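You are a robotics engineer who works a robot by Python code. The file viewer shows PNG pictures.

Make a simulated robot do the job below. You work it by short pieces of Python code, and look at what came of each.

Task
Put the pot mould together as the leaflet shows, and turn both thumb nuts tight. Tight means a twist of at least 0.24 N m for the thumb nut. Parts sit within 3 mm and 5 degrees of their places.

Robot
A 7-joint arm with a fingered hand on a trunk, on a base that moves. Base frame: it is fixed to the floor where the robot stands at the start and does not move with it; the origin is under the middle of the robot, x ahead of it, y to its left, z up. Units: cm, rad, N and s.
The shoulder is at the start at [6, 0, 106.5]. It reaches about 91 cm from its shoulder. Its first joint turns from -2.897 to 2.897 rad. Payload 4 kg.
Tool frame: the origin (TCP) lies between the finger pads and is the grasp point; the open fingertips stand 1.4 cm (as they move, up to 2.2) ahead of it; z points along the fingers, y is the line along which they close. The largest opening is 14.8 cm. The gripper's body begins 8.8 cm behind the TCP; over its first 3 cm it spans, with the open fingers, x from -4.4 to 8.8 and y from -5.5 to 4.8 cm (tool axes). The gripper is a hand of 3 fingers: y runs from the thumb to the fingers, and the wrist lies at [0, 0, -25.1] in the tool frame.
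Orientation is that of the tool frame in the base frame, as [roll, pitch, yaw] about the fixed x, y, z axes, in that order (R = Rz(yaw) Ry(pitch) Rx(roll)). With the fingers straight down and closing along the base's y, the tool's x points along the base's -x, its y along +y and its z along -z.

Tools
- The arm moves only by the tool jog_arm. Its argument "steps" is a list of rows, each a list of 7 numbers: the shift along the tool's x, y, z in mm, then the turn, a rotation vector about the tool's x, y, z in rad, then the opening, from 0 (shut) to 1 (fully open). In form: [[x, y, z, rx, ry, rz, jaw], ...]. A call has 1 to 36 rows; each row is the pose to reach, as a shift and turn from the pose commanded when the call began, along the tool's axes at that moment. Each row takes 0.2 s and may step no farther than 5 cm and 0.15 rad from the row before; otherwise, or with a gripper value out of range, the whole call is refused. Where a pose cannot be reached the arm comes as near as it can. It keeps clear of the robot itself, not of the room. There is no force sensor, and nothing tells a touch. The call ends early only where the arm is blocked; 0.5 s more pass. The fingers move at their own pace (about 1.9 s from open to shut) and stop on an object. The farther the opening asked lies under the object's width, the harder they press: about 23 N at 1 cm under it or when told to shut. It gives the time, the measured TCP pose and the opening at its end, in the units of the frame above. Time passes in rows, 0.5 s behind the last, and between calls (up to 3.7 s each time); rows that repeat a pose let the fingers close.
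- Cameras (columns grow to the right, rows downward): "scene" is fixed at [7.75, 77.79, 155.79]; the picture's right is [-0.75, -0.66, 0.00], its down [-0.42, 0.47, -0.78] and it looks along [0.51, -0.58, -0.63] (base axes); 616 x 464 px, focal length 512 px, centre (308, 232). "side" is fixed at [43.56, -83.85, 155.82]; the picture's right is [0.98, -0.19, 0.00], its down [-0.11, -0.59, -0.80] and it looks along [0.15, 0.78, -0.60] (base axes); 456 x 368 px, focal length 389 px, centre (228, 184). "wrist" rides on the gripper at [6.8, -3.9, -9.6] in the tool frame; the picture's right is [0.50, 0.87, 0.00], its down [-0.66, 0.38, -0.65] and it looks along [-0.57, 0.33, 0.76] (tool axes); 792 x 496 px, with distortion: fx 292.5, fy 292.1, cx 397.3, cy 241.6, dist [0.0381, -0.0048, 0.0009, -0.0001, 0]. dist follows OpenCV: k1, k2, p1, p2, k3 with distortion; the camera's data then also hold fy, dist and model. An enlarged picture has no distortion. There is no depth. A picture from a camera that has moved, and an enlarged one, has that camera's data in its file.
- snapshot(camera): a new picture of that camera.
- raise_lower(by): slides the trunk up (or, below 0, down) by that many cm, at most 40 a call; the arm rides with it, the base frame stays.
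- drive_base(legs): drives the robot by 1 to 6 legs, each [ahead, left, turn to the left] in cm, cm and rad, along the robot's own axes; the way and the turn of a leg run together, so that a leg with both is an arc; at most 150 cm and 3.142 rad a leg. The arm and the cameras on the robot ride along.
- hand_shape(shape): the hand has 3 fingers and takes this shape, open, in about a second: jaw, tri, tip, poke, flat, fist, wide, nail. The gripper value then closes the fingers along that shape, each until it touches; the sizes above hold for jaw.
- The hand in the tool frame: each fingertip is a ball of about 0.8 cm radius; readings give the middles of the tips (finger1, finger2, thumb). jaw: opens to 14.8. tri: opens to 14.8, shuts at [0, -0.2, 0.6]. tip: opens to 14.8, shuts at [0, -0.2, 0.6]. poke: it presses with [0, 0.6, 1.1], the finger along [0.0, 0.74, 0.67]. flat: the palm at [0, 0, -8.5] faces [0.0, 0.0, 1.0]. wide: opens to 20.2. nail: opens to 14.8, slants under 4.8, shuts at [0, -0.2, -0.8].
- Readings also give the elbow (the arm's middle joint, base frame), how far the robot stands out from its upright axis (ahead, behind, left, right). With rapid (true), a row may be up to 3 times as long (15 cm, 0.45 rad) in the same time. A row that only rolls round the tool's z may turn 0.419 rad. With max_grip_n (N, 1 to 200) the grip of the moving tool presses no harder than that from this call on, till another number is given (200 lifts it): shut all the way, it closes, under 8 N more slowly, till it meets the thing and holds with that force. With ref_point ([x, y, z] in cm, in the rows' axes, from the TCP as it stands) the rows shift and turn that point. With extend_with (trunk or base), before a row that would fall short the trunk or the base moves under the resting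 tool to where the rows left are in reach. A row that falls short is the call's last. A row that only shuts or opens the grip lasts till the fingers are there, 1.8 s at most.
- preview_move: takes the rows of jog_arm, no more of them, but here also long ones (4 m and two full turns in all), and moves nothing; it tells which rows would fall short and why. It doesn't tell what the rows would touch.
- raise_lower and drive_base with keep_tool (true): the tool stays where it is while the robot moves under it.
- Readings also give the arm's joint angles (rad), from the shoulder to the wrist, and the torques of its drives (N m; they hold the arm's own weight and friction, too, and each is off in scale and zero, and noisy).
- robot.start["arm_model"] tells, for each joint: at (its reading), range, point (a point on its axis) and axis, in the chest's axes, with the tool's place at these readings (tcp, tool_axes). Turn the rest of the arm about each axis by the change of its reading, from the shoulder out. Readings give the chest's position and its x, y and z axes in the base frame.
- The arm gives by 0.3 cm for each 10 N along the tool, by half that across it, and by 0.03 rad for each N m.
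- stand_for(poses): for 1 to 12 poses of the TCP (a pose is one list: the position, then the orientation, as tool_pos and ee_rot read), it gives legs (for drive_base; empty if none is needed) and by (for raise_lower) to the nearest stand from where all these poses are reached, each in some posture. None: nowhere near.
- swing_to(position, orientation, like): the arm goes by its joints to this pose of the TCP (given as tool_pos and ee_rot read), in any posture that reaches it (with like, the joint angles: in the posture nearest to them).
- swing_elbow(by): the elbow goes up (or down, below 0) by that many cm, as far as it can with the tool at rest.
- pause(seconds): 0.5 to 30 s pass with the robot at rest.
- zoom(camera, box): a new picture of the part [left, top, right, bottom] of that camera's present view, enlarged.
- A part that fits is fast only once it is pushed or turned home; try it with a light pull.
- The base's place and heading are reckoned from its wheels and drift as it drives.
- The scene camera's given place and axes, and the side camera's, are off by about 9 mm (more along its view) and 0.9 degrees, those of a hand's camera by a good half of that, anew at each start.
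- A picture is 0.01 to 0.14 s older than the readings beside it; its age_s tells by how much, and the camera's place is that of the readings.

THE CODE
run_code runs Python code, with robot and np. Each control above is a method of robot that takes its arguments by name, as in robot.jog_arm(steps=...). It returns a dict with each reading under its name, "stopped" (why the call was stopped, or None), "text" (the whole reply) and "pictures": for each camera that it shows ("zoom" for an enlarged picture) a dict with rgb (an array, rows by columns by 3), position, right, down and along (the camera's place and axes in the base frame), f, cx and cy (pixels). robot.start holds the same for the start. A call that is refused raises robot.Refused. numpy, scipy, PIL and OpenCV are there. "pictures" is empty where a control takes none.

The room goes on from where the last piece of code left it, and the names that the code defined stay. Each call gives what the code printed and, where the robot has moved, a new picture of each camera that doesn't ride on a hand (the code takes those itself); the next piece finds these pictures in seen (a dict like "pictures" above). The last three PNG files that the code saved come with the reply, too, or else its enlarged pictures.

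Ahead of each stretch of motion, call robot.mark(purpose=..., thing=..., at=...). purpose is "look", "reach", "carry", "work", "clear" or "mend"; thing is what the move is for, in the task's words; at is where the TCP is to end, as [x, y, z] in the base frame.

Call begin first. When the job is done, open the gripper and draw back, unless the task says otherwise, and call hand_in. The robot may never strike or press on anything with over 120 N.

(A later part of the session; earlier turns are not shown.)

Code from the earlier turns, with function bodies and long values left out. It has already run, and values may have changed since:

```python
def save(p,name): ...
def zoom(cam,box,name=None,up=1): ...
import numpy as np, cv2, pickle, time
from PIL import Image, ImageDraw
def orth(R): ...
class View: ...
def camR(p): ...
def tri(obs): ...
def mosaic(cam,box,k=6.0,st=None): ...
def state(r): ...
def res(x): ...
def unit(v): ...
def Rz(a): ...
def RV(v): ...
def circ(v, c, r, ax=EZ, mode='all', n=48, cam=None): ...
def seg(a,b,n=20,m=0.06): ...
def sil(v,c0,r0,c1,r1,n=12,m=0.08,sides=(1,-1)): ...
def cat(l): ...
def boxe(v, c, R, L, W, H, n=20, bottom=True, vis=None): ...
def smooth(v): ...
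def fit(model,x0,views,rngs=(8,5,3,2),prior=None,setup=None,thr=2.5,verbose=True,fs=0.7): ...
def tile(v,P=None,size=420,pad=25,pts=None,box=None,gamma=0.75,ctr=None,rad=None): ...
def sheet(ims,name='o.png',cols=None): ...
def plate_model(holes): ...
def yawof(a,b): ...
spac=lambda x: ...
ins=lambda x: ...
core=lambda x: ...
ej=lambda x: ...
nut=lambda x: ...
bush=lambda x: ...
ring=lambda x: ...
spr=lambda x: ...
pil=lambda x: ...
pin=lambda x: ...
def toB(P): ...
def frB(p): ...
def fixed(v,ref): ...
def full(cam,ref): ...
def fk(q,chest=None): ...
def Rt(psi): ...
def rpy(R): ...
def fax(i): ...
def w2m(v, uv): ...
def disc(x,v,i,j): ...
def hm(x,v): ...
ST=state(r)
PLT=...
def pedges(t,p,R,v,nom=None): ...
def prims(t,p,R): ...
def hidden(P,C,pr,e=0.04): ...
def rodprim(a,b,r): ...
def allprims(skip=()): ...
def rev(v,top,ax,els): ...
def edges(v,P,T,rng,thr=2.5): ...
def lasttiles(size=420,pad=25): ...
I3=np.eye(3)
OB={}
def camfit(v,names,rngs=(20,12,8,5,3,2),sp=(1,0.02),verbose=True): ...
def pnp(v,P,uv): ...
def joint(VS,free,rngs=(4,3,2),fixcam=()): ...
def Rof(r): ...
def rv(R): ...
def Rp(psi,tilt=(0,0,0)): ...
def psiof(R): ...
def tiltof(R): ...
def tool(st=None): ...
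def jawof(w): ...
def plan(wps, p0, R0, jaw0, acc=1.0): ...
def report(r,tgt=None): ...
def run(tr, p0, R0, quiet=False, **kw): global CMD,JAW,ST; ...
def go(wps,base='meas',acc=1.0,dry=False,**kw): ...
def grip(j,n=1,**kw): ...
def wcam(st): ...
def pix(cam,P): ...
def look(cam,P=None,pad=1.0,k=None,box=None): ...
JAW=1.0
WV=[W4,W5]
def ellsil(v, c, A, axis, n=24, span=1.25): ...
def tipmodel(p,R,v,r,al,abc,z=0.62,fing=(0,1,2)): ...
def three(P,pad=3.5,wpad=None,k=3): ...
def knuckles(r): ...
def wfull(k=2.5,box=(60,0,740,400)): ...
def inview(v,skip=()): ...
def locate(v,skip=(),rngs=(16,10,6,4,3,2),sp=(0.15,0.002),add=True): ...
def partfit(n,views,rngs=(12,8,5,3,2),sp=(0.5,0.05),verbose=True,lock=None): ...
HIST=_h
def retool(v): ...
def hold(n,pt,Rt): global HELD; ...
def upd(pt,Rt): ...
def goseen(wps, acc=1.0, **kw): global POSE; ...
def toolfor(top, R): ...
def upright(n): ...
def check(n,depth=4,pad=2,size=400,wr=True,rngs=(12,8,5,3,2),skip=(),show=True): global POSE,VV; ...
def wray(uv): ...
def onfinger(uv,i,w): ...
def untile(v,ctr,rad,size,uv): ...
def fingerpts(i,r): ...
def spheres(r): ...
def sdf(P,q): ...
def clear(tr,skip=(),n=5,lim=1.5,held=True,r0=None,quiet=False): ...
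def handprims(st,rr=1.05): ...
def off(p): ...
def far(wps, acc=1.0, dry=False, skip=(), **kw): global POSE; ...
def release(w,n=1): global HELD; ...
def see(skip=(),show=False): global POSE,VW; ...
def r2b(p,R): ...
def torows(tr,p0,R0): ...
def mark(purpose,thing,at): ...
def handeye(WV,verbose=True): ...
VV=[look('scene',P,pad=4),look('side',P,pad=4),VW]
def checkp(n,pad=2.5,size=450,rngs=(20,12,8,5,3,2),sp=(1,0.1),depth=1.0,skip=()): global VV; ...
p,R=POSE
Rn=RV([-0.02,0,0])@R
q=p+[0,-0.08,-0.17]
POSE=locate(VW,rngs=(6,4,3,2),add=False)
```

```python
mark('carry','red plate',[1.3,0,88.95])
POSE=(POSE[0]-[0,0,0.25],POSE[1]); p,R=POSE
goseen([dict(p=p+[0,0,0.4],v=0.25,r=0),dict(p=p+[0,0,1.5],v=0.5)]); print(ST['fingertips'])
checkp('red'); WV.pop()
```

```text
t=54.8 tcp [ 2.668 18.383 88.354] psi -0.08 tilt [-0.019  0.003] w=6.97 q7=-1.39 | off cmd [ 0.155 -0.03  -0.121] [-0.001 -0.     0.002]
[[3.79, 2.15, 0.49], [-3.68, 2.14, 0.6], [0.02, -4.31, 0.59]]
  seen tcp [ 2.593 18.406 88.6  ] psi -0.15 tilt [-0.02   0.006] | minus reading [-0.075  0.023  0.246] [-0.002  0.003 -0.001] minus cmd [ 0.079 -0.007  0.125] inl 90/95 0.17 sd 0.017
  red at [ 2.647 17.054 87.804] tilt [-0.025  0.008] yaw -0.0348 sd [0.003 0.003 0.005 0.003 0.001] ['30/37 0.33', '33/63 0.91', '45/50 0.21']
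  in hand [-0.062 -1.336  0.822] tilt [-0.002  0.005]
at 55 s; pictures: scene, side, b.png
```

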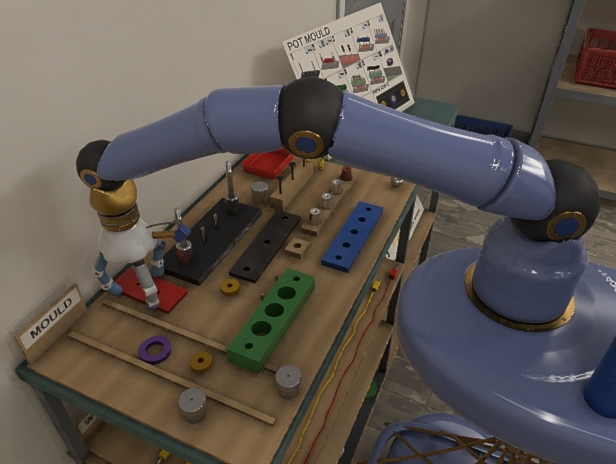

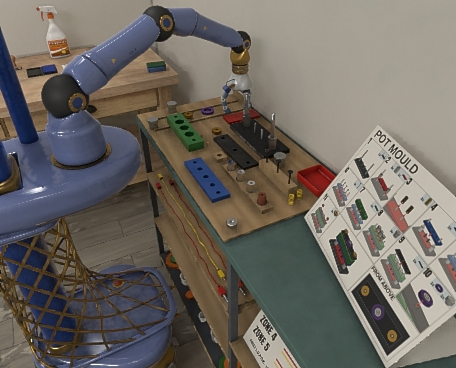

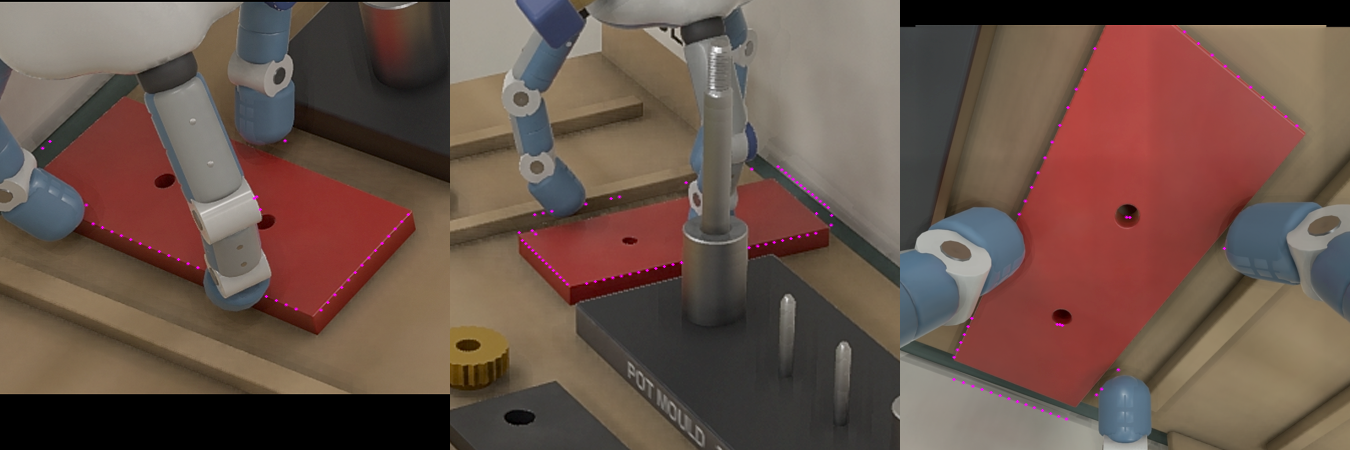

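```python
for st,c in HIST[-16:]: print(st['time_s'],st['grip_width'],st['joint torques'],np.round(r2b(*c)[0],2))
HELD=None; OB['red'][1]=np.array([2.52,17.38,86.91]); OB['red'][2]=Rz(-0.005)
partfit('red',VV[:2],rngs=(12,8,5,3,2)); OB['red'][1][2]=86.91; OB['red'][2]=Rz(np.arctan2(OB['red'][2][1,0],OB['red'][2][0,0]))
POSE=locate(VW,rngs=(6,4,3,2),add=False)
print([POSE[0]+POSE[1]@t for t in np.array(ST['fingertips'])])
```

```text
28.7 2.27 [-0.35, -13.84, -4.7, -5.34, 0.14, -0.04, -0.05] [  0.04   8.44 104.42]
31.4 2.3 [0.37, -14.47, -5.06, -5.23, 0.15, 0.05, -0.03] [ 0.03  8.39 91.65]
32.5 3.89 [-0.13, -13.72, -4.89, -4.73, 0.12, 0.03, -0.05] [ 0.03  8.39 91.65]
37.8 8.62 [-0.55, -15.09, -2.65, -5.48, 0.06, 0.07, -0.01] [ 2.45 18.24 89.65]
39.7 8.71 [-0.88, -14.92, -1.52, -5.01, 0.62, -0.02, -0.06] [ 2.58 19.55 88.29]
41.3 8.7 [-0.69, -14.8, -3.12, -5.37, -0.04, 0.06, -0.04] [ 2.43 18.53 88.95]
42.6 8.7 [-0.24, -14.91, -2.56, -5.25, 0.1, -0.04, -0.02] [ 2.37 18.49 87.26]
43.9 7.78 [1.25, -14.67, -3.51, -5.11, -0.34, -0.18, -0.06] [ 2.37 18.49 87.13]
44.6 6.62 [-0.08, -15.21, -3.11, -4.82, -0.16, 0.0, -0.06] [ 2.37 18.49 87.13]
45.8 6.07 [0.04, -15.74, -2.91, -5.96, -0.03, 0.09, -0.01] [ 2.36 18.48 88.63]
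48.0 8.96 [0.46, -14.99, -3.34, -5.2, -0.23, 0.05, -0.05] [ 2.37 18.49 87.43]
49.8 6.5 [0.47, -13.55, -2.3, -3.81, -0.07, -0.06, -0.07] [ 2.52 18.49 87.15]
51.1 8.76 [0.02, -14.76, -2.78, -5.32, 0.0, 0.03, -0.03] [ 2.52 18.49 87.15]
52.0 8.77 [-0.34, -13.1, -2.85, -3.77, -0.23, 0.04, -0.09] [ 2.52 18.41 86.98]
53.3 7.82 [0.73, -12.6, -2.75, -3.89, -0.37, 0.12, -0.03] [ 2.52 18.41 86.98]
54.8 6.97 [-0.24, -14.93, -2.8, -5.45, 0.03, 0.06, -0.05] [ 2.51 18.41 88.48]
  red at [ 2.633 17.143 86.924] tilt [ 0.004 -0.002] yaw -0.0325 sd [0.005 0.004 0.005 0.002 0.001] ['133/140 0.25', '124/124 0.22']
  seen tcp [ 2.576 18.499 88.569] psi -0.14 tilt [-0.022  0.001] | minus reading [-0.093  0.116  0.214] [-0.004 -0.002 -0.001] minus cmd [0.062 0.085 0.093] inl 175/208 0.33 sd 0.009
[array([-1.209, 20.647, 88.034]), array([ 6.261, 20.616, 87.919]), array([ 2.545, 14.177, 88.074])]
at 55 s; pictures: none, as the robot has not moved
```

```python
c,Rr=OB['red'][1],OB['red'][2]; yaw=np.degrees(np.arctan2(Rr[1,0],Rr[0,0]))
g=c+Rr[:,1]*1.25; g[2]=87.28
mark('mend','red plate',g)
Rg=Rp(yaw,(-0.015,0,0))
p=POSE[0]
run([(p,POSE[1],jawof(8.7))],*POSE,quiet=True)
goseen([dict(p=np.r_[g[:2],88.2],R=Rg,v=0.5,r=0.2),dict(p=g,v=0.45)])
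see(); WV.pop(); print([POSE[0]+POSE[1]@t for t in np.array(ST['fingertips'])],ST['joint torques'])
```

```text
t=56.6 tcp [ 2.765 18.398 87.294] psi -1.69 tilt [-0.011  0.007] w=8.59 q7=-1.39 | off cmd [0.156 0.085 0.108] [-0.001  0.005  0.004]
  seen tcp [ 2.694 18.452 87.331] psi -1.66 tilt [-0.015  0.005] | minus reading [-0.071  0.054  0.038] [-0.003 -0.002  0.   ] minus cmd [0.085 0.14  0.145] inl 162/176 0.40 sd 0.008
[array([-1.643, 21.151, 86.764]), array([ 7.111, 20.797, 86.745]), array([ 2.511, 13.287, 86.837])] [-0.32, -15.25, -2.58, -4.9, -0.01, -0.04, -0.07]
at 57 s; pictures: scene, side, 418_zoom.png, 419_zoom.png, 420_zoom.png
```

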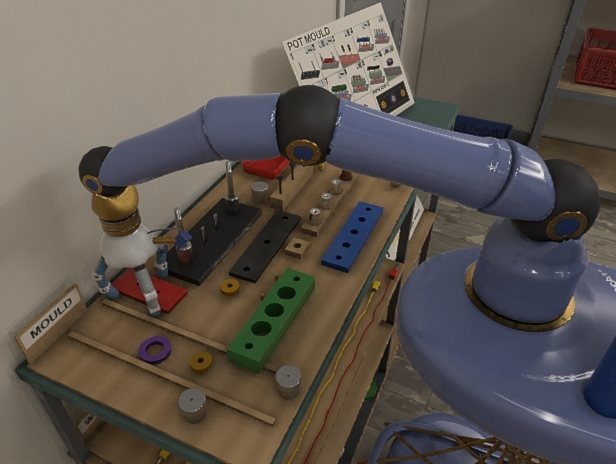

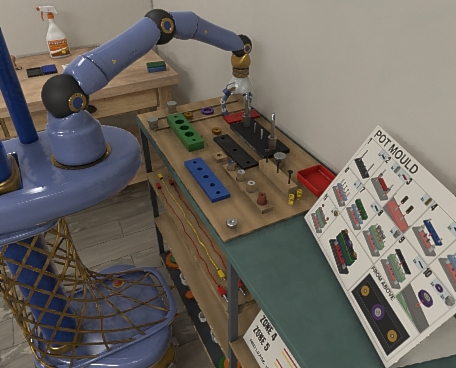

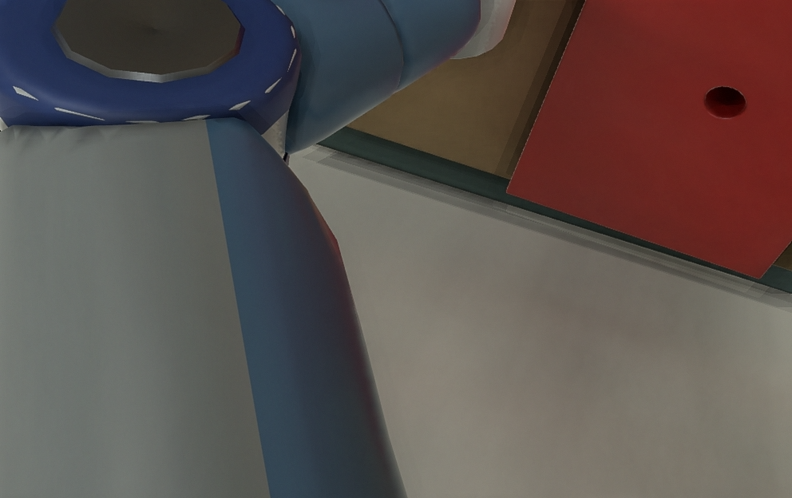

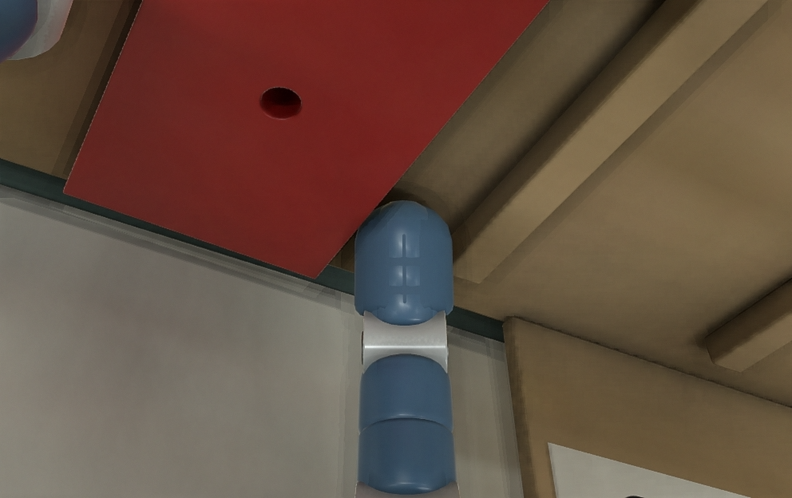

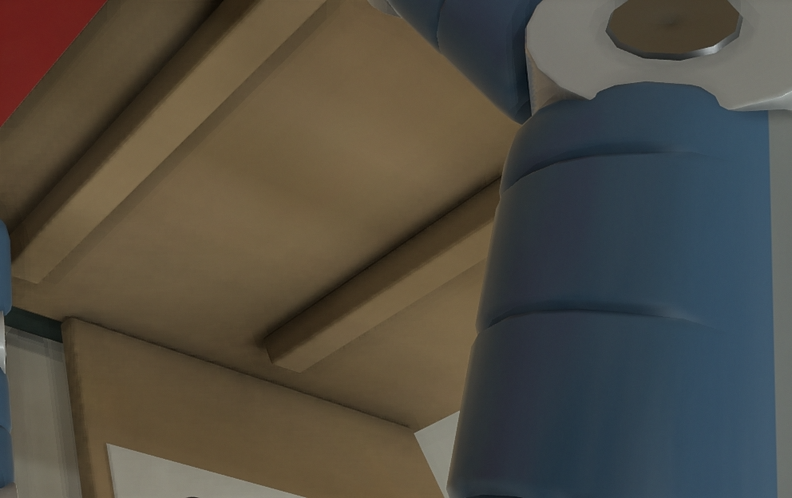

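```python
p,R=POSE; q=p-[0,0,0.12]
run([(q,R,JAW),(q,R,0.0)],p,R,max_grip_n=9); POSE=(q,R); print(ST['fingertips'],ST['joint torques'])
grip(0.0,3); print(ST['joint torques'])
def blank(): Image.new('RGB',(8,8)).save('b.png')
blank()
```

```text
t=57.9 tcp [ 2.722 18.431 87.324] psi -1.63 tilt [-0.007  0.003] w=7.62 q7=-1.39 | off cmd [0.113 0.118 0.258] [0.004 0.001 0.005]
[[3.66, 2.18, 0.61], [-3.89, 2.32, 0.62], [0.01, -4.82, 0.59]] [0.37, -13.08, -3.04, -3.94, -0.3, 0.47, -0.06]
t=58.6 tcp [ 2.769 18.449 87.324] psi -1.63 tilt [-0.007  0.002] w=7.55 q7=-1.39 | off cmd [0.16  0.136 0.258] [ 0.004 -0.     0.005]
   tips [[3.66, 2.18, 0.61], [-3.7, 2.23, 0.54], [0.01, -4.82, 0.59]]
[-0.17, -12.29, -2.67, -3.01, -0.23, 0.48, -0.02]
at 59 s; pictures: scene, side, b.png
```

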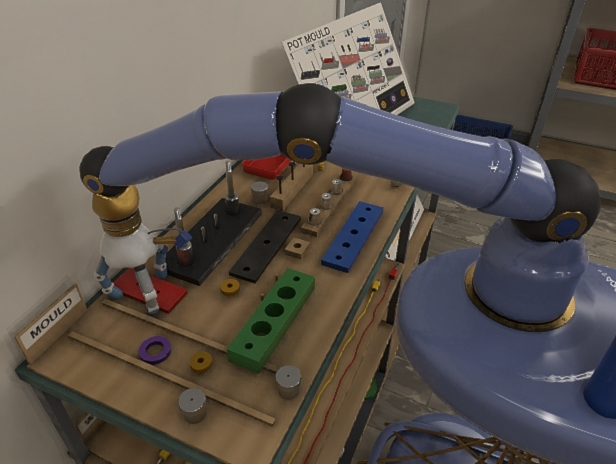

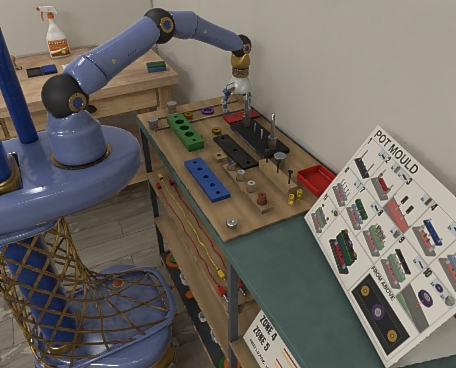

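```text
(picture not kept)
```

```python
mark('carry','red plate',[1.3,0,88.95])
p,R=POSE
run([(p+[0,0,z],R,0.0) for z in(0.08,0.15,0.2,0.25,0.35,0.55,0.85,1.15,1.3)],p,R); POSE=(p+[0,0,1.3],R); print(ST['fingertips'],ST['joint torques'])
see(skip=['red']); WV.pop()
OB['red'][1][2]=POSE[0][2]-0.45; hold('red',*POSE)
checkp('red'); WV.pop()
```

```text
t=60.9 tcp [ 2.749 18.371 88.364] psi -1.63 tilt [-0.007  0.008] w=6.43 q7=-1.39 | off cmd [ 0.144  0.064 -0.002] [0.003 0.006 0.005]
[[2.42, 1.92, 0.35], [-2.5, 2.01, 0.36], [-0.04, -4.59, 0.6]] [-0.49, -16.08, -3.07, -5.7, -0.01, -0.03, -0.07]
  seen tcp [ 2.614 18.285 88.479] psi -1.63 tilt [-0.009  0.01 ] | minus reading [-0.135 -0.086  0.115] [-0.002  0.002  0.   ] minus cmd [ 0.009 -0.023  0.113] inl 86/94 0.22 sd 0.018
  in hand [-0.056 -1.137  0.46 ] tilt [ 0.01 -0.01]
  seen tcp [ 2.616 18.283 88.477] psi -1.63 tilt [-0.009  0.011] | minus reading [-0.133 -0.089  0.113] [-0.002  0.003  0.   ] minus cmd [ 0.011 -0.025  0.111] inl 85/94 0.25 sd 0.018
  red at [ 2.59  17.011 87.69 ] tilt [-0.111  0.012] yaw -0.0377 sd [0.003 0.003 0.004 0.002 0.001] ['96/123 0.57', '112/136 0.38', '61/102 0.78']
  in hand [-0.019 -1.264  0.799] tilt [0.002 0.102]
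at 61 s; pictures: scene, side, b.png
```

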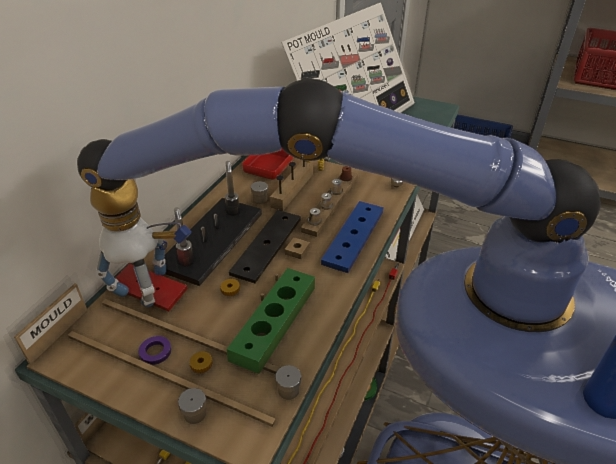

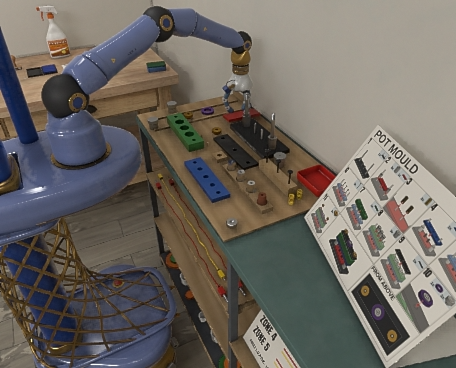

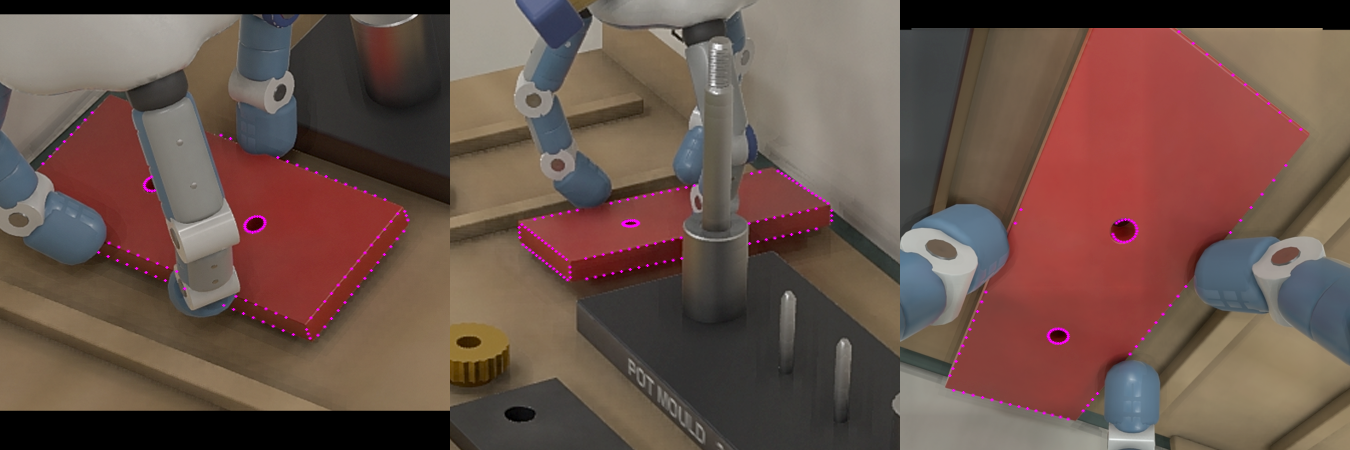

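```python
mark('mend','red plate',POSE[0]-[0,0,1.1])
p,R=POSE
run([(p-[0,0,z],R,0.0) for z in(0.2,0.45,0.7,0.85)],p,R); print(ST['fingertips'],ST['joint torques']); POSE=(p-[0,0,0.85],R)
HELD=None
grip(jawof(8.7))
OB['red'][1]=np.array([2.59,17.05,86.91]); OB['red'][2]=Rz(-0.037)
def flat(n,z,pad=2.5,skip=()):
    # a part that lies level: fixed cameras first, then the hand camera against it
    global VV,VW,POSE
    t,p,R=OB[n]; P=[p+R[:,0]*k*PLT[t][0]/2+R[:,1]*m*2.8 for k in(-1,1) for m in(-1,1)]
    VV=[look('scene',P,pad=pad),look('side',P,pad=pad)]
    partfit(n,VV,rngs=(14,8,5,3,2),sp=(1,0.1)); sheet(lasttiles(350,40),'b.png'); OB[n][1][2]=z; OB[n][2]=Rz(np.arctan2(OB[n][2][1,0],OB[n][2][0,0]))
    VW=wfull(); POSE=locate(VW,add=False,skip=skip)
    print('  tips at',np.array([POSE[0]+POSE[1]@t for t in np.array(ST['fingertips'])]).round(2).tolist())
flat('red',86.91)
```

```text
t=61.9 tcp [ 2.657 18.46  87.859] psi -1.52 tilt [-0.008  0.004] w=6.48 q7=-1.39 | off cmd [0.045 0.153 0.343] [0.003 0.002 0.007]
[[2.57, 1.8, 0.42], [-2.5, 2.01, 0.36], [0.05, -4.69, 0.57]] [0.36, -13.86, -2.6, -3.99, -0.06, -0.1, -0.11]
t=63.5 tcp [ 2.739 18.416 87.657] psi -1.63 tilt [-0.011  0.009] w=8.92 q7=-1.39 | off cmd [0.127 0.109 0.141] [-0.001  0.007  0.005]
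   tips [[4.38, 2.6, 0.62], [-4.43, 2.61, 0.62], [-0.01, -5.42, 0.61]]
  red at [ 2.582 16.972 86.917] tilt [ 0.002 -0.002] yaw -0.0220 sd [0.005 0.004 0.005 0.002 0.001] ['135/135 0.18', '123/124 0.22']
  seen tcp [ 2.614 18.481 87.674] psi -1.63 tilt [-0.014  0.005] | minus reading [-0.125  0.065  0.017] [-0.003 -0.004  0.   ] minus cmd [0.002 0.174 0.158] inl 173/192 0.45 sd 0.008
  tips at [[-1.69, 21.2, 87.04], [7.11, 20.95, 87.0], [2.47, 13.05, 87.14]]
at 64 s; pictures: scene, side, b.png
```

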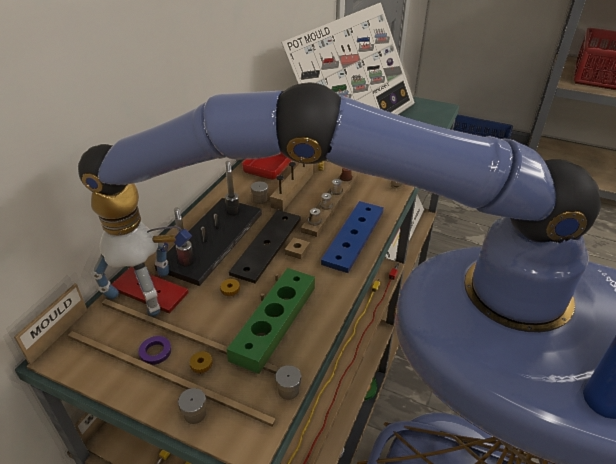

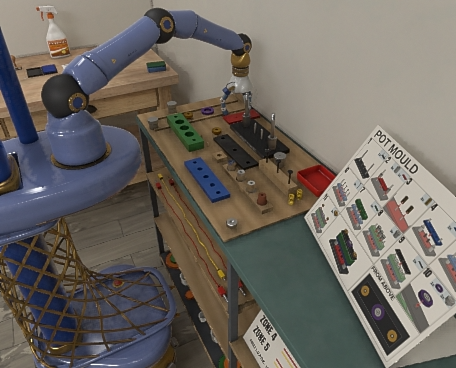

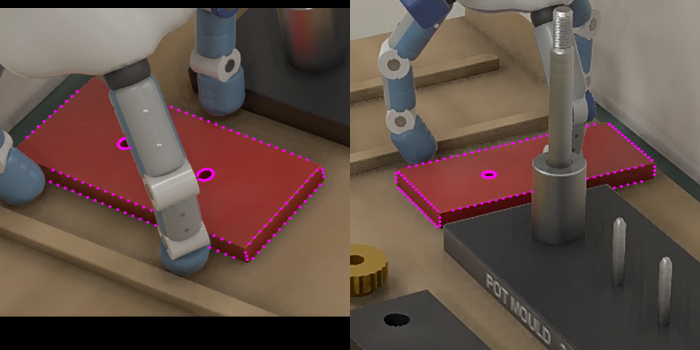

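```python
p,R=POSE; Rg=Rp(-1.3,(-0.035,0,0)); q=np.array([p[0],p[1]-0.05,87.2])
tr=plan([dict(p=q,R=Rg,v=0.3)],p,R,JAW)
run(tr+[(q,Rg,0.0)],p,R,max_grip_n=22); POSE=(q,Rg); print(ST['fingertips'],ST['joint torques'])
flat('red',86.91)
```

```text
t=65.5 tcp [ 2.638 18.244 87.304] psi -1.63 tilt [-0.026  0.001] w=7.53 q7=-1.38 | off cmd [ 0.025 -0.014  0.262] [ 0.006  0.003 -0.001]
[[3.76, 2.21, 0.6], [-3.61, 2.26, 0.61], [-0.04, -4.83, 0.53]] [1.01, -13.79, -3.85, -3.94, -0.53, -0.12, -0.01]
  red at [ 2.574 16.952 86.915] tilt [ 0.002 -0.002] yaw -0.0280 sd [0.005 0.004 0.005 0.002 0.001] ['113/119 0.24', '121/122 0.21']
  seen tcp [ 2.656 18.343 87.389] psi -1.66 tilt [-0.028 -0.001] | minus reading [0.018 0.098 0.085] [-0.003 -0.002 -0.001] minus cmd [0.042 0.085 0.347] inl 151/174 0.41 sd 0.008
  tips at [[-1.04, 20.64, 86.72], [6.33, 20.48, 86.72], [2.56, 13.5, 87.0]]
at 65 s; pictures: scene, side, b.png
```

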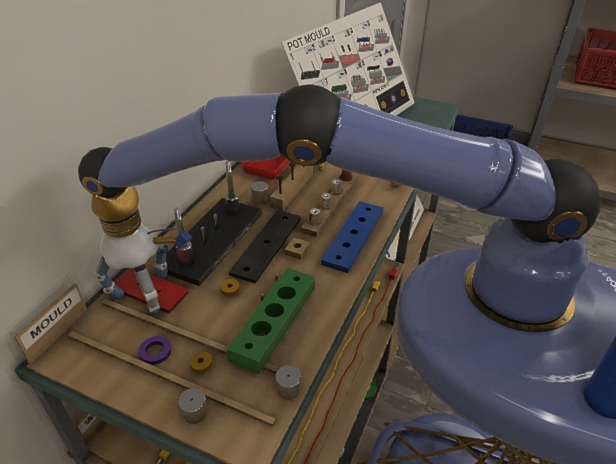

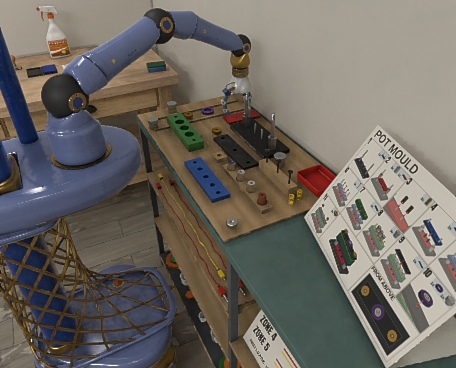

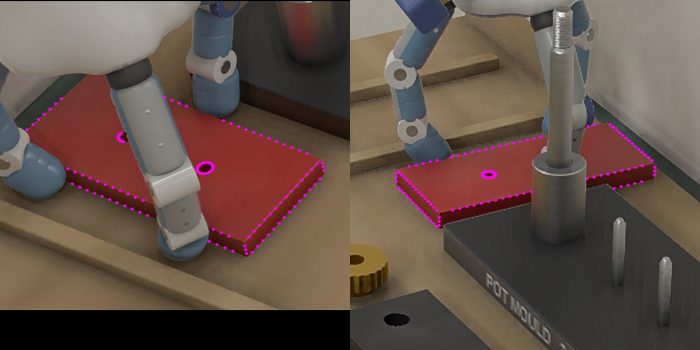

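```python
p,R=POSE; piv=np.array([p[0],20.55,86.72]); Q=RV([0.035,0,0]); q=piv+Q@(p-piv)-[0,0,0.02]; Rn=Q@R
run([(q,Rn,0.0),(q,Rn,0.0)],p,R); POSE=(q,Rn); print(ST['fingertips'],ST['joint torques'])
flat('red',86.91)
```

```text
t=66.1 tcp [ 2.647 18.315 87.223] psi -1.63 tilt [0.003 0.001] w=7.44 q7=-1.40 | off cmd [0.034 0.079 0.279] [-0.001  0.003 -0.001]
[[3.6, 2.09, 0.52], [-3.7, 2.11, 0.58], [-0.01, -4.85, 0.54]] [0.43, -13.78, -2.7, -4.8, -0.03, -0.42, -0.06]
  red at [ 2.564 16.915 86.915] tilt [ 0.002 -0.002] yaw -0.0330 sd [0.005 0.004 0.005 0.002 0.001] ['125/127 0.22', '120/120 0.22']
  seen tcp [ 2.576 18.391 87.336] psi -1.66 tilt [ 0. -0.] | minus reading [-0.072  0.076  0.113] [-0.002 -0.001 -0.001] minus cmd [-0.038  0.155  0.392] inl 150/174 0.35 sd 0.008
  tips at [[-0.96, 20.58, 86.81], [6.34, 20.39, 86.76], [2.45, 13.54, 86.79]]
at 66 s; pictures: scene, side, b.png
```

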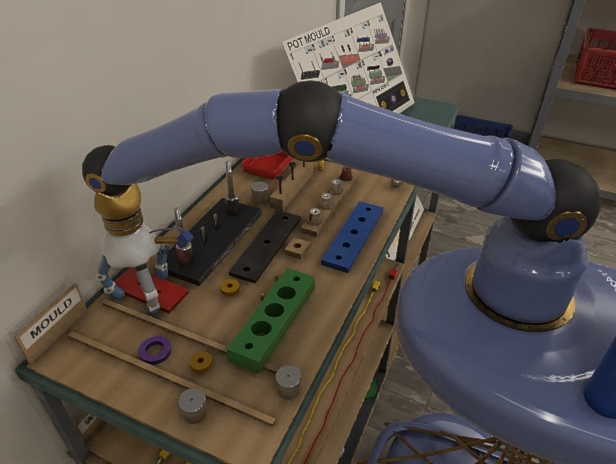

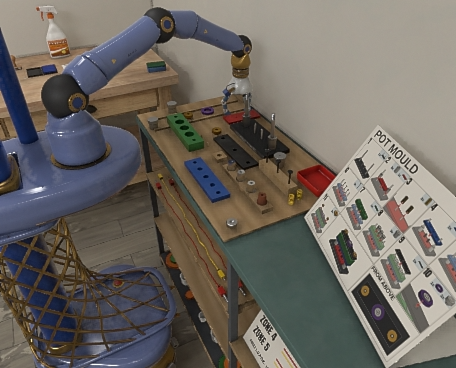

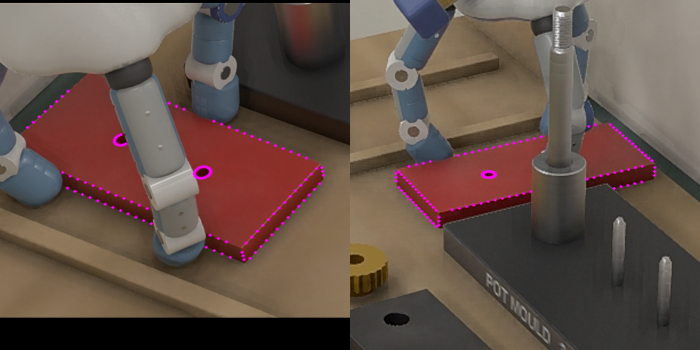

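```python
mark('carry','red plate',[1.3,0,88.95])
p,R=POSE
run([(p+[0,0,z],R,0.0) for z in(0.1,0.2,0.3,0.45,0.7,1.0,1.25,1.35)],p,R,max_grip_n=5); POSE=(p+[0,0,1.1],R); print(ST['fingertips'],ST['joint torques'])
OB['red'][1][2]=POSE[0][2]-0.6; hold('red',*POSE)
checkp('red',rngs=(30,20,12,8,5,3,2)); WV.pop()
```

```text
t=67.8 tcp [ 2.788 18.36  88.293] psi -1.63 tilt [ 0.002 -0.001] w=6.64 q7=-1.40 | off cmd [ 0.177  0.129 -0.001] [-0.001  0.001 -0.001]
[[2.48, 1.94, 0.4], [-2.62, 1.94, 0.44], [0.0, -4.71, 0.65]] [-0.26, -15.88, -3.11, -5.86, -0.01, 0.09, -0.02]
  in hand [-0.031 -1.475  0.6  ] tilt [-0.  0.]
  seen tcp [ 2.622 18.27  88.387] psi -1.67 tilt [0.002 0.002] | minus reading [-0.166 -0.091  0.094] [-0.     0.003 -0.001] minus cmd [0.011 0.038 0.093] inl 79/88 0.17 sd 0.018
  red at [ 2.632 16.949 87.63 ] tilt [-0.118 -0.023] yaw -0.0382 sd [0.003 0.003 0.003 0.002 0.001] ['106/124 0.56', '119/136 0.42', '72/102 0.55']
  in hand [-0.05  -1.321  0.755] tilt [0.029 0.119]
at 68 s; pictures: scene, side, b.png
```

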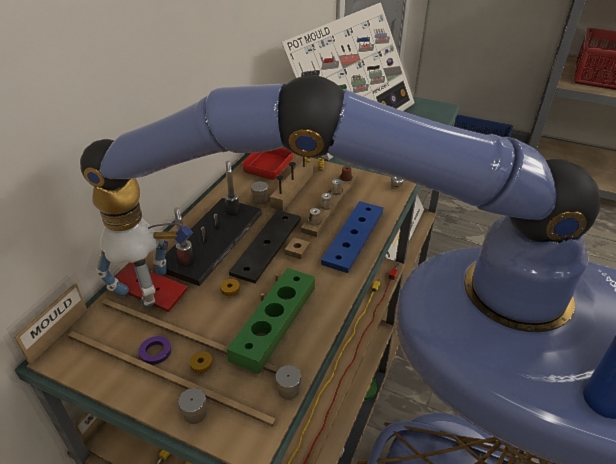

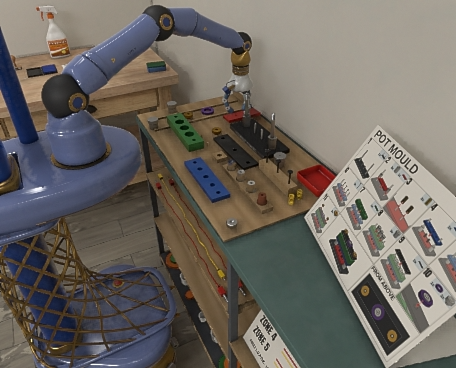

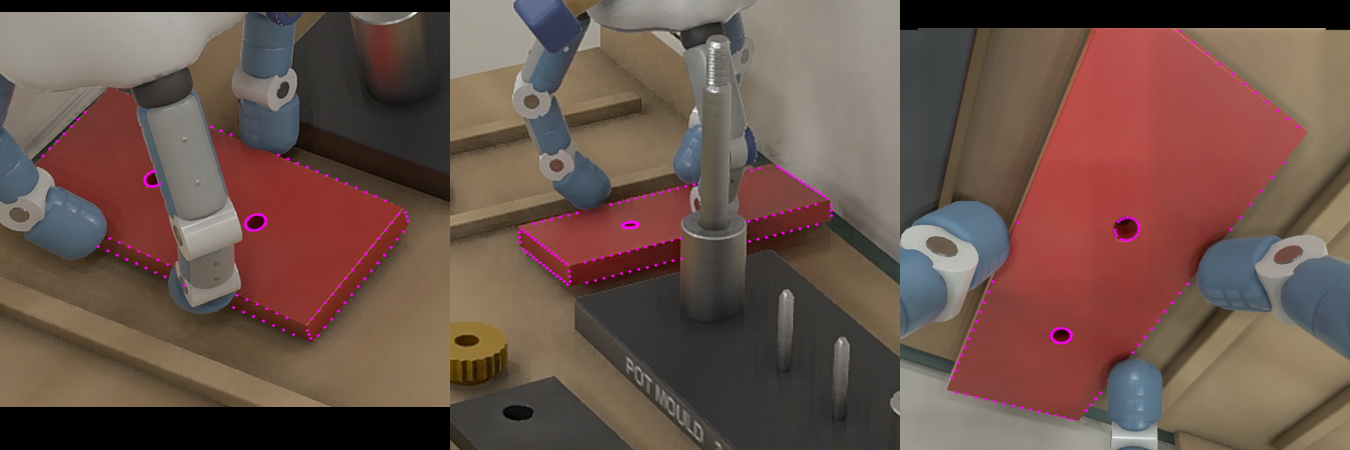

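```python
c=OB['red'][1]+[-0.5,0.2,1.6]; Ru=upright('red')
p1,R1=toolfor(c,Ru)
wp=[dict(p=p1,R=R1,v=0.6,w=0.04)]
clear(plan(wp,*POSE,JAW))
goseen(wp,acc=0.4); print(ST['fingertips'],ST['joint torques'])
checkp('red'); WV.pop()
```

```text
clear (5 rows): ['base 0.72 f2.0@0', 'board 0.79 held@0']
t=69.3 tcp [ 2.246 18.398 90.163] psi -1.69 tilt [0.118 0.021] w=2.78 q7=-1.47 | off cmd [0.125 0.069 0.12 ] [-0.004  0.001 -0.003]
[[1.44, 0.88, 0.55], [-1.53, 0.94, 0.64], [0.02, -2.69, 0.62]] [-0.13, -14.67, -2.36, -5.58, 0.16, 0.09, -0.04]
  seen tcp [ 2.102 18.393 90.2  ] psi -1.63 tilt [0.115 0.021] | minus reading [-0.144 -0.005  0.037] [-0.003 -0.001  0.001] minus cmd [-0.02   0.063  0.157] inl 142/157 0.15 sd 0.013
  red at [ 1.412 17.043 89.212] tilt [0.158 0.012] yaw -0.0075 sd [0.01  0.006 0.008 0.004 0.001] ['25/32 0.28', '15/43 1.39', '21/34 0.72']
  in hand [ 0.627 -1.475  0.841] tilt [ 0.008 -0.044]
at 70 s; pictures: scene, side, b.png
```

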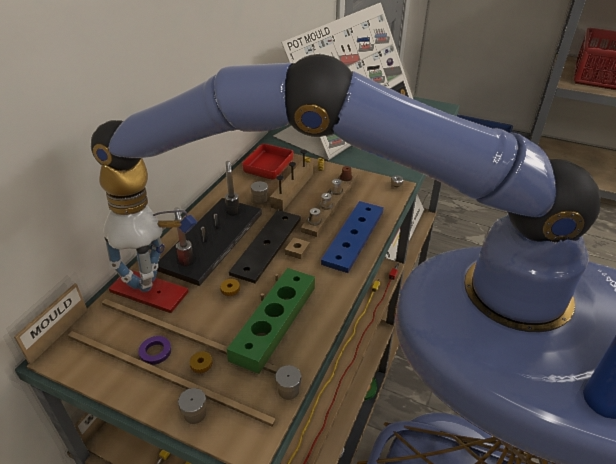

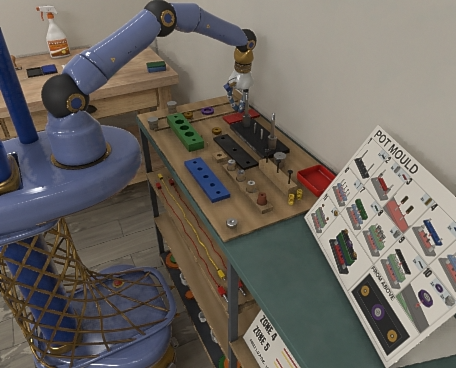

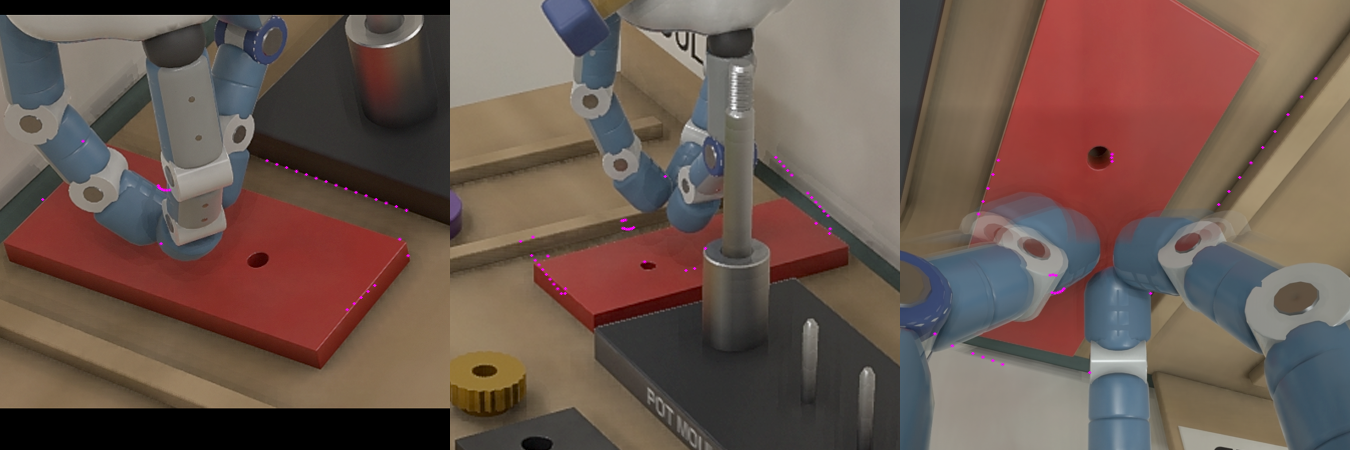

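```python
HELD=None
OB['red'][1]=np.array([2.6,17.0,86.91]); OB['red'][2]=Rz(-0.03)
VV=[look('scene',[[-4,14,87],[9,20,87],[-4,20,87],[9,14,87]],pad=3),look('side',[[-4,14,87],[9,20,87],[-4,20,87],[9,14,87]],pad=3)]
partfit('red',VV,rngs=(30,20,14,8,5,3,2),sp=(1,0.1),lock=[2,3,4])
flat('red',86.91)
def endgrip(c,Rr,phi=15,hy=1.0,hx=2.66):
    # near end of the plate is -x of Rr; returns tcp and psi
    yaw=np.degrees(np.arctan2(Rr[1,0],Rr[0,0])); return c+Rr@[-hx,hy,0],yaw+phi
sv=[OB['red'][1].copy(),OB['red'][2].copy()]
OB['red'][1:]=[np.array([-5.3,16.2,86.91]),I3]
g,ps=endgrip(*OB['red'][1:]); g[2]=87.33; ps=15
print(g); clear([(g,Rp(ps),jawof(8.5))],n=8)
OB['red'][1:]=[np.array([0,0,88.5]),Rz(-np.pi/2)]
g,ps=endgrip(*OB['red'][1:]); g[2]=88.93; print(g,ps)
for dz in(0,1,2,2.5): clear([(g+[0,0,dz],Rp(ps),jawof(8.0))],n=8,skip=['red','base'])
OB['red'][1:]=sv
```

```text
red at [ 2.527 17.186 86.91 ] tilt [ 0. -0.] yaw 0.0338 sd [0.004 0.003 0.    0.    0.   ] ['139/146 0.25', '120/120 0.30']
  red at [ 2.516 17.196 86.922] tilt [ 0.004 -0.001] yaw 0.0347 sd [0.005 0.004 0.005 0.002 0.001] ['144/146 0.22', '120/121 0.23']
  seen tcp [ 2.094 18.399 90.201] psi -1.67 tilt [0.114 0.021] | minus reading [-0.153  0.001  0.039] [-0.004 -0.     0.   ] minus cmd [-0.028  0.07   0.159] inl 214/236 0.27 sd 0.009
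  tips at [[0.67, 19.38, 89.79], [3.64, 19.36, 89.63], [1.98, 15.8, 89.28]]
[-7.96 17.2  87.33]
  clear (1 rows): ['red -0.01 f0.0@0', 'board 0.03 f0.0@0', 'rail1 0.51 f1.0@0', 'base 0.65 f2.0@0']
[ 1.    2.66 88.93] -74.99999999999999
  clear (1 rows): ['spB 0.11 f0.0@0', 'PL 0.73 k0@0']
  clear (1 rows): ['spB 0.11 f0.0@0', 'PL 0.73 k0@0']
  clear (1 rows): ['spB 0.11 f0.0@0', 'PL 0.73 k0@0']
  clear (1 rows): ['spB 0.13 f0.0@0', 'PL 0.73 k0@0']
at 70 s; pictures: b.png
```

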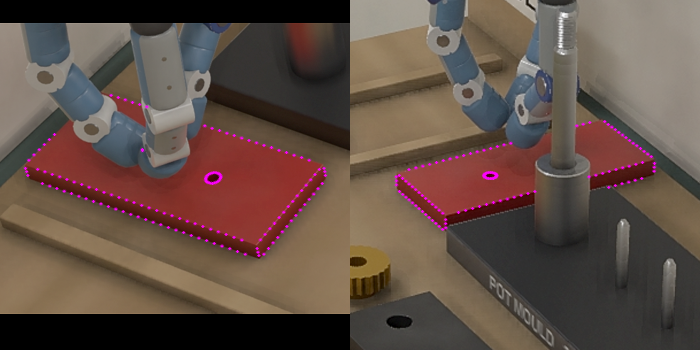

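```python
c0=OB['red'][1].copy(); a=np.array([c0[0]-1.0,c0[1]+0.1,88.08]); b=np.array([-5.5-1.0-0.3,16.2+0.1,88.08])
mark('mend','red plate',b)
wp=[dict(p=a+[0,0,1.0],R=Rp(17),jaw=jawof(2.0),v=1,r=0.5),dict(p=a,v=0.4,r=0.1),dict(p=b,R=Rp(15),v=1.0,r=0.1),dict(p=b+[-0.2,0.2,1.2],v=0.8)]
clear(plan(wp,*POSE,JAW),skip=['red'])
goseen(wp,acc=0.5,max_grip_n=200); print(ST['fingertips'])
OB['red'][1]=np.array([-5.5,16.2,86.91]); OB['red'][2]=I3.copy()
P=[[-12,13,87],[1,19,87],[-12,19,87],[1,13,87]]
VV=[look('scene',P,pad=3),look('side',P,pad=3)]
partfit('red',VV,rngs=(30,20,14,8,5,3,2),sp=(1,0.1),lock=[2,3,4])
flat('red',86.91)
```

```text
clear (17 rows): ['board 0.72 f0.0@5', 'spB 0.91 k2@8', 'base 1.39 f2.0@12']
t=74.2 tcp [-6.809 16.329 89.181] psi 15.27 tilt [ 0.009 -0.003] w=2.06 q7=-1.71 | off cmd [ 0.157 -0.082  0.082] [ 0.001 -0.002  0.002]
[[1.44, 0.88, 0.55], [-1.53, 0.94, 0.64], [-0.02, -1.87, 0.63]]
  red at [-5.908 16.381 86.91 ] tilt [0. 0.] yaw 0.1518 sd [0.018 0.012 0.    0.    0.   ] ['8/18 1.13', '17/35 1.12']
  red at [-5.935 16.737 87.179] tilt [0.015 0.059] yaw 0.0757 sd [0.022 0.01  0.009 0.004 0.002] ['10/24 1.26', '34/42 0.54']
  seen tcp [-6.944 16.425 89.242] psi 15.36 tilt [ 0.009 -0.007] | minus reading [-0.135  0.095  0.061] [-0.    -0.004  0.002] minus cmd [0.022 0.014 0.143] inl 239/349 0.51 sd 0.006
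  tips at [[-8.56, 16.9, 88.69], [-5.71, 17.74, 88.62], [-6.43, 14.63, 88.6]]
at 74 s; pictures: scene, side, b.png
```

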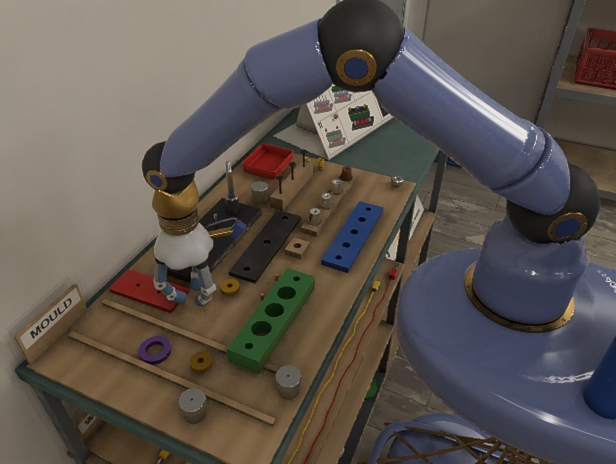

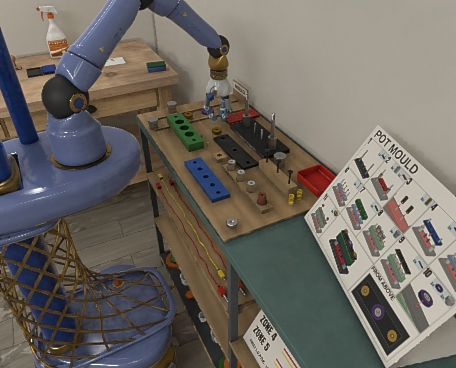

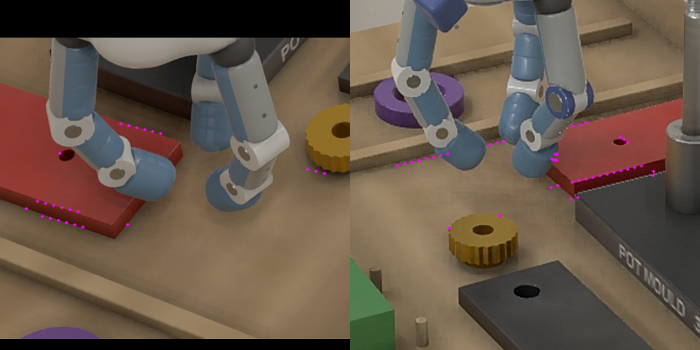

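```python
OB['red'][1]=np.array([2.3,17.2,86.91]); OB['red'][2]=Rz(0.035)
P=[[-6,14,87],[9,20,87],[-6,20,87],[9,14,87]]
VV=[look('scene',P,pad=3),look('side',P,pad=3)]
partfit('red',VV,rngs=(30,20,14,8,5,3,2),sp=(1,0.1),lock=[2,3,4])
flat('red',86.91)
print(ST['joint torques'])
import importlib.util; print([m for m in('mujoco','pybullet','torch','numba') if importlib.util.find_spec(m)])
```

```text
red at [ 2.515 17.183 86.91 ] tilt [ 0. -0.] yaw 0.0335 sd [0.004 0.003 0.    0.    0.   ] ['146/155 0.26', '106/106 0.24']
  red at [ 2.509 17.191 86.922] tilt [ 0.003 -0.001] yaw 0.0338 sd [0.005 0.004 0.005 0.002 0.001] ['149/153 0.25', '105/106 0.16']
  seen tcp [-6.942 16.423 89.239] psi 15.38 tilt [ 0.009 -0.007] | minus reading [-0.134  0.094  0.058] [ 0.    -0.004  0.002] minus cmd [0.023 0.013 0.14 ] inl 317/426 0.38 sd 0.006
  tips at [[-8.56, 16.9, 88.68], [-5.71, 17.74, 88.62], [-6.42, 14.63, 88.6]]
[-0.71, -13.22, -2.49, -4.28, 0.02, 0.0, -0.02]
['mujoco']
at 74 s; pictures: b.png
```

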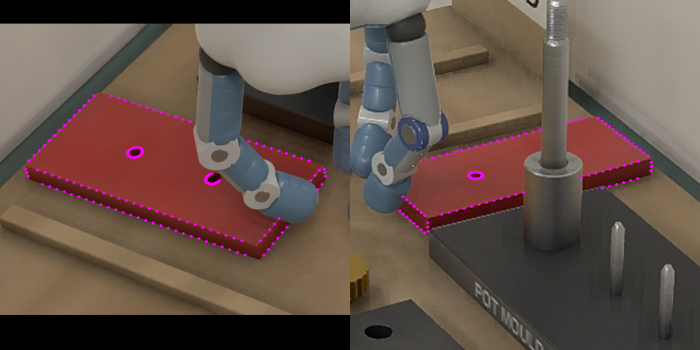

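```python
c0=OB['red'][1].copy(); Rr=OB['red'][2]
a=c0+Rr@[-3.1,0.3,0]; a[2]=87.75
mark('mend','red plate',a)
wp=[dict(p=a+[0,0,1.35],R=Rp(17),jaw=jawof(3.6),v=2.5,r=0.6),dict(p=a,v=0.45)]
clear(plan(wp,*POSE,JAW),skip=['red'])
goseen(wp); print(ST['fingertips'],ST['joint torques']); PC=POSE
flat('red',86.91)
```

```text
clear (9 rows): ['board 0.40 f0.0@8', 'spB 1.06 k2@8', 'base 1.38 f2.0@1', 'PL 1.41 k2@3']
t=76.6 tcp [-0.487 17.117 88.118] psi 16.76 tilt [-0.004  0.003] w=3.38 q7=-1.70 | off cmd [ 0.141 -0.232  0.546] [-0.003 -0.003 -0.001]
[[1.6, 0.87, 0.42], [-1.72, 1.07, 0.41], [0.08, -2.2, 0.41]] [-2.24, -11.76, -0.46, -3.85, 0.82, -0.09, -0.04]
  red at [ 2.519 17.186 86.91 ] tilt [0.    0.001] yaw 0.0331 sd [0.006 0.005 0.006 0.002 0.001] ['140/145 0.19', '88/94 0.13']
  seen tcp [-0.576 17.241 88.148] psi 16.87 tilt [-0.004  0.002] | minus reading [-0.089  0.124  0.03 ] [ 0.    -0.001  0.002] minus cmd [ 0.053 -0.108  0.576] inl 169/197 0.28 sd 0.006
  tips at [[-2.36, 17.61, 87.73], [0.76, 18.76, 87.73], [-0.01, 15.11, 87.74]]
at 77 s; pictures: scene, side, b.png
```

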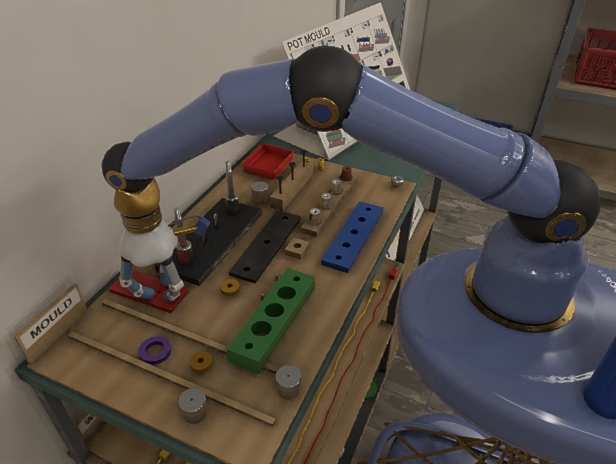

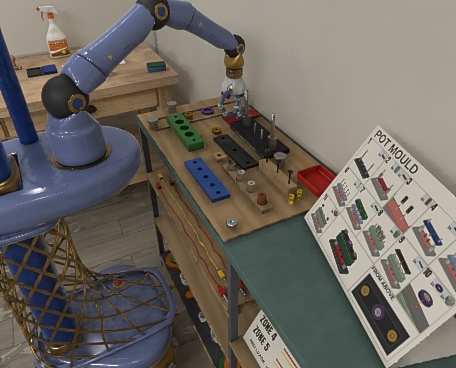

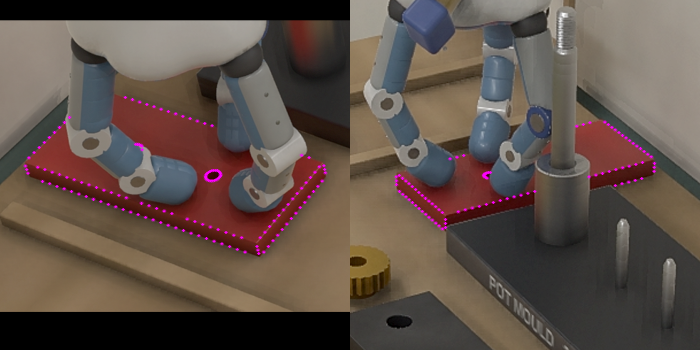

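```python
POSE=PC; p,R=POSE
mark('mend','red plate',p+[-8.4,-0.9,0])
goseen([dict(p=p+[0,0,-0.2],v=0.3,r=0.1),dict(p=p+[-2.5,-0.2,-0.2],v=0.7)],acc=0.5); print(ST['fingertips'],ST['joint torques']); PC=POSE
OB['red'][1]=OB['red'][1]+[-1.5,0,0]
P=[[-7,14,87],[9,20,87],[-7,20,87],[9,14,87]]
VV=[look('scene',P,pad=3),look('side',P,pad=3)]
partfit('red',VV,rngs=(45,30,20,14,8,5,3,2),sp=(2,0.1),lock=[2,3,4]); sheet(lasttiles(350,40),'b.png')
```

```text
t=78.3 tcp [-2.724 17.104 88.274] psi 16.88 tilt [-0.004 -0.008] w=3.45 q7=-1.73 | off cmd [ 0.406 -0.054  0.887] [-0.003 -0.013  0.001]
[[2.29, 1.27, 0.53], [-2.2, 1.52, 0.61], [0.0, -2.79, 0.73]] [-2.1, -6.89, 0.17, 0.14, 0.78, 1.01, 0.0]
  red at [ 2.451 17.183 86.91 ] tilt [ 0. -0.] yaw 0.0339 sd [0.005 0.003 0.    0.    0.   ] ['101/109 0.11', '74/77 0.20']
at 78 s; pictures: scene, side, b.png
```

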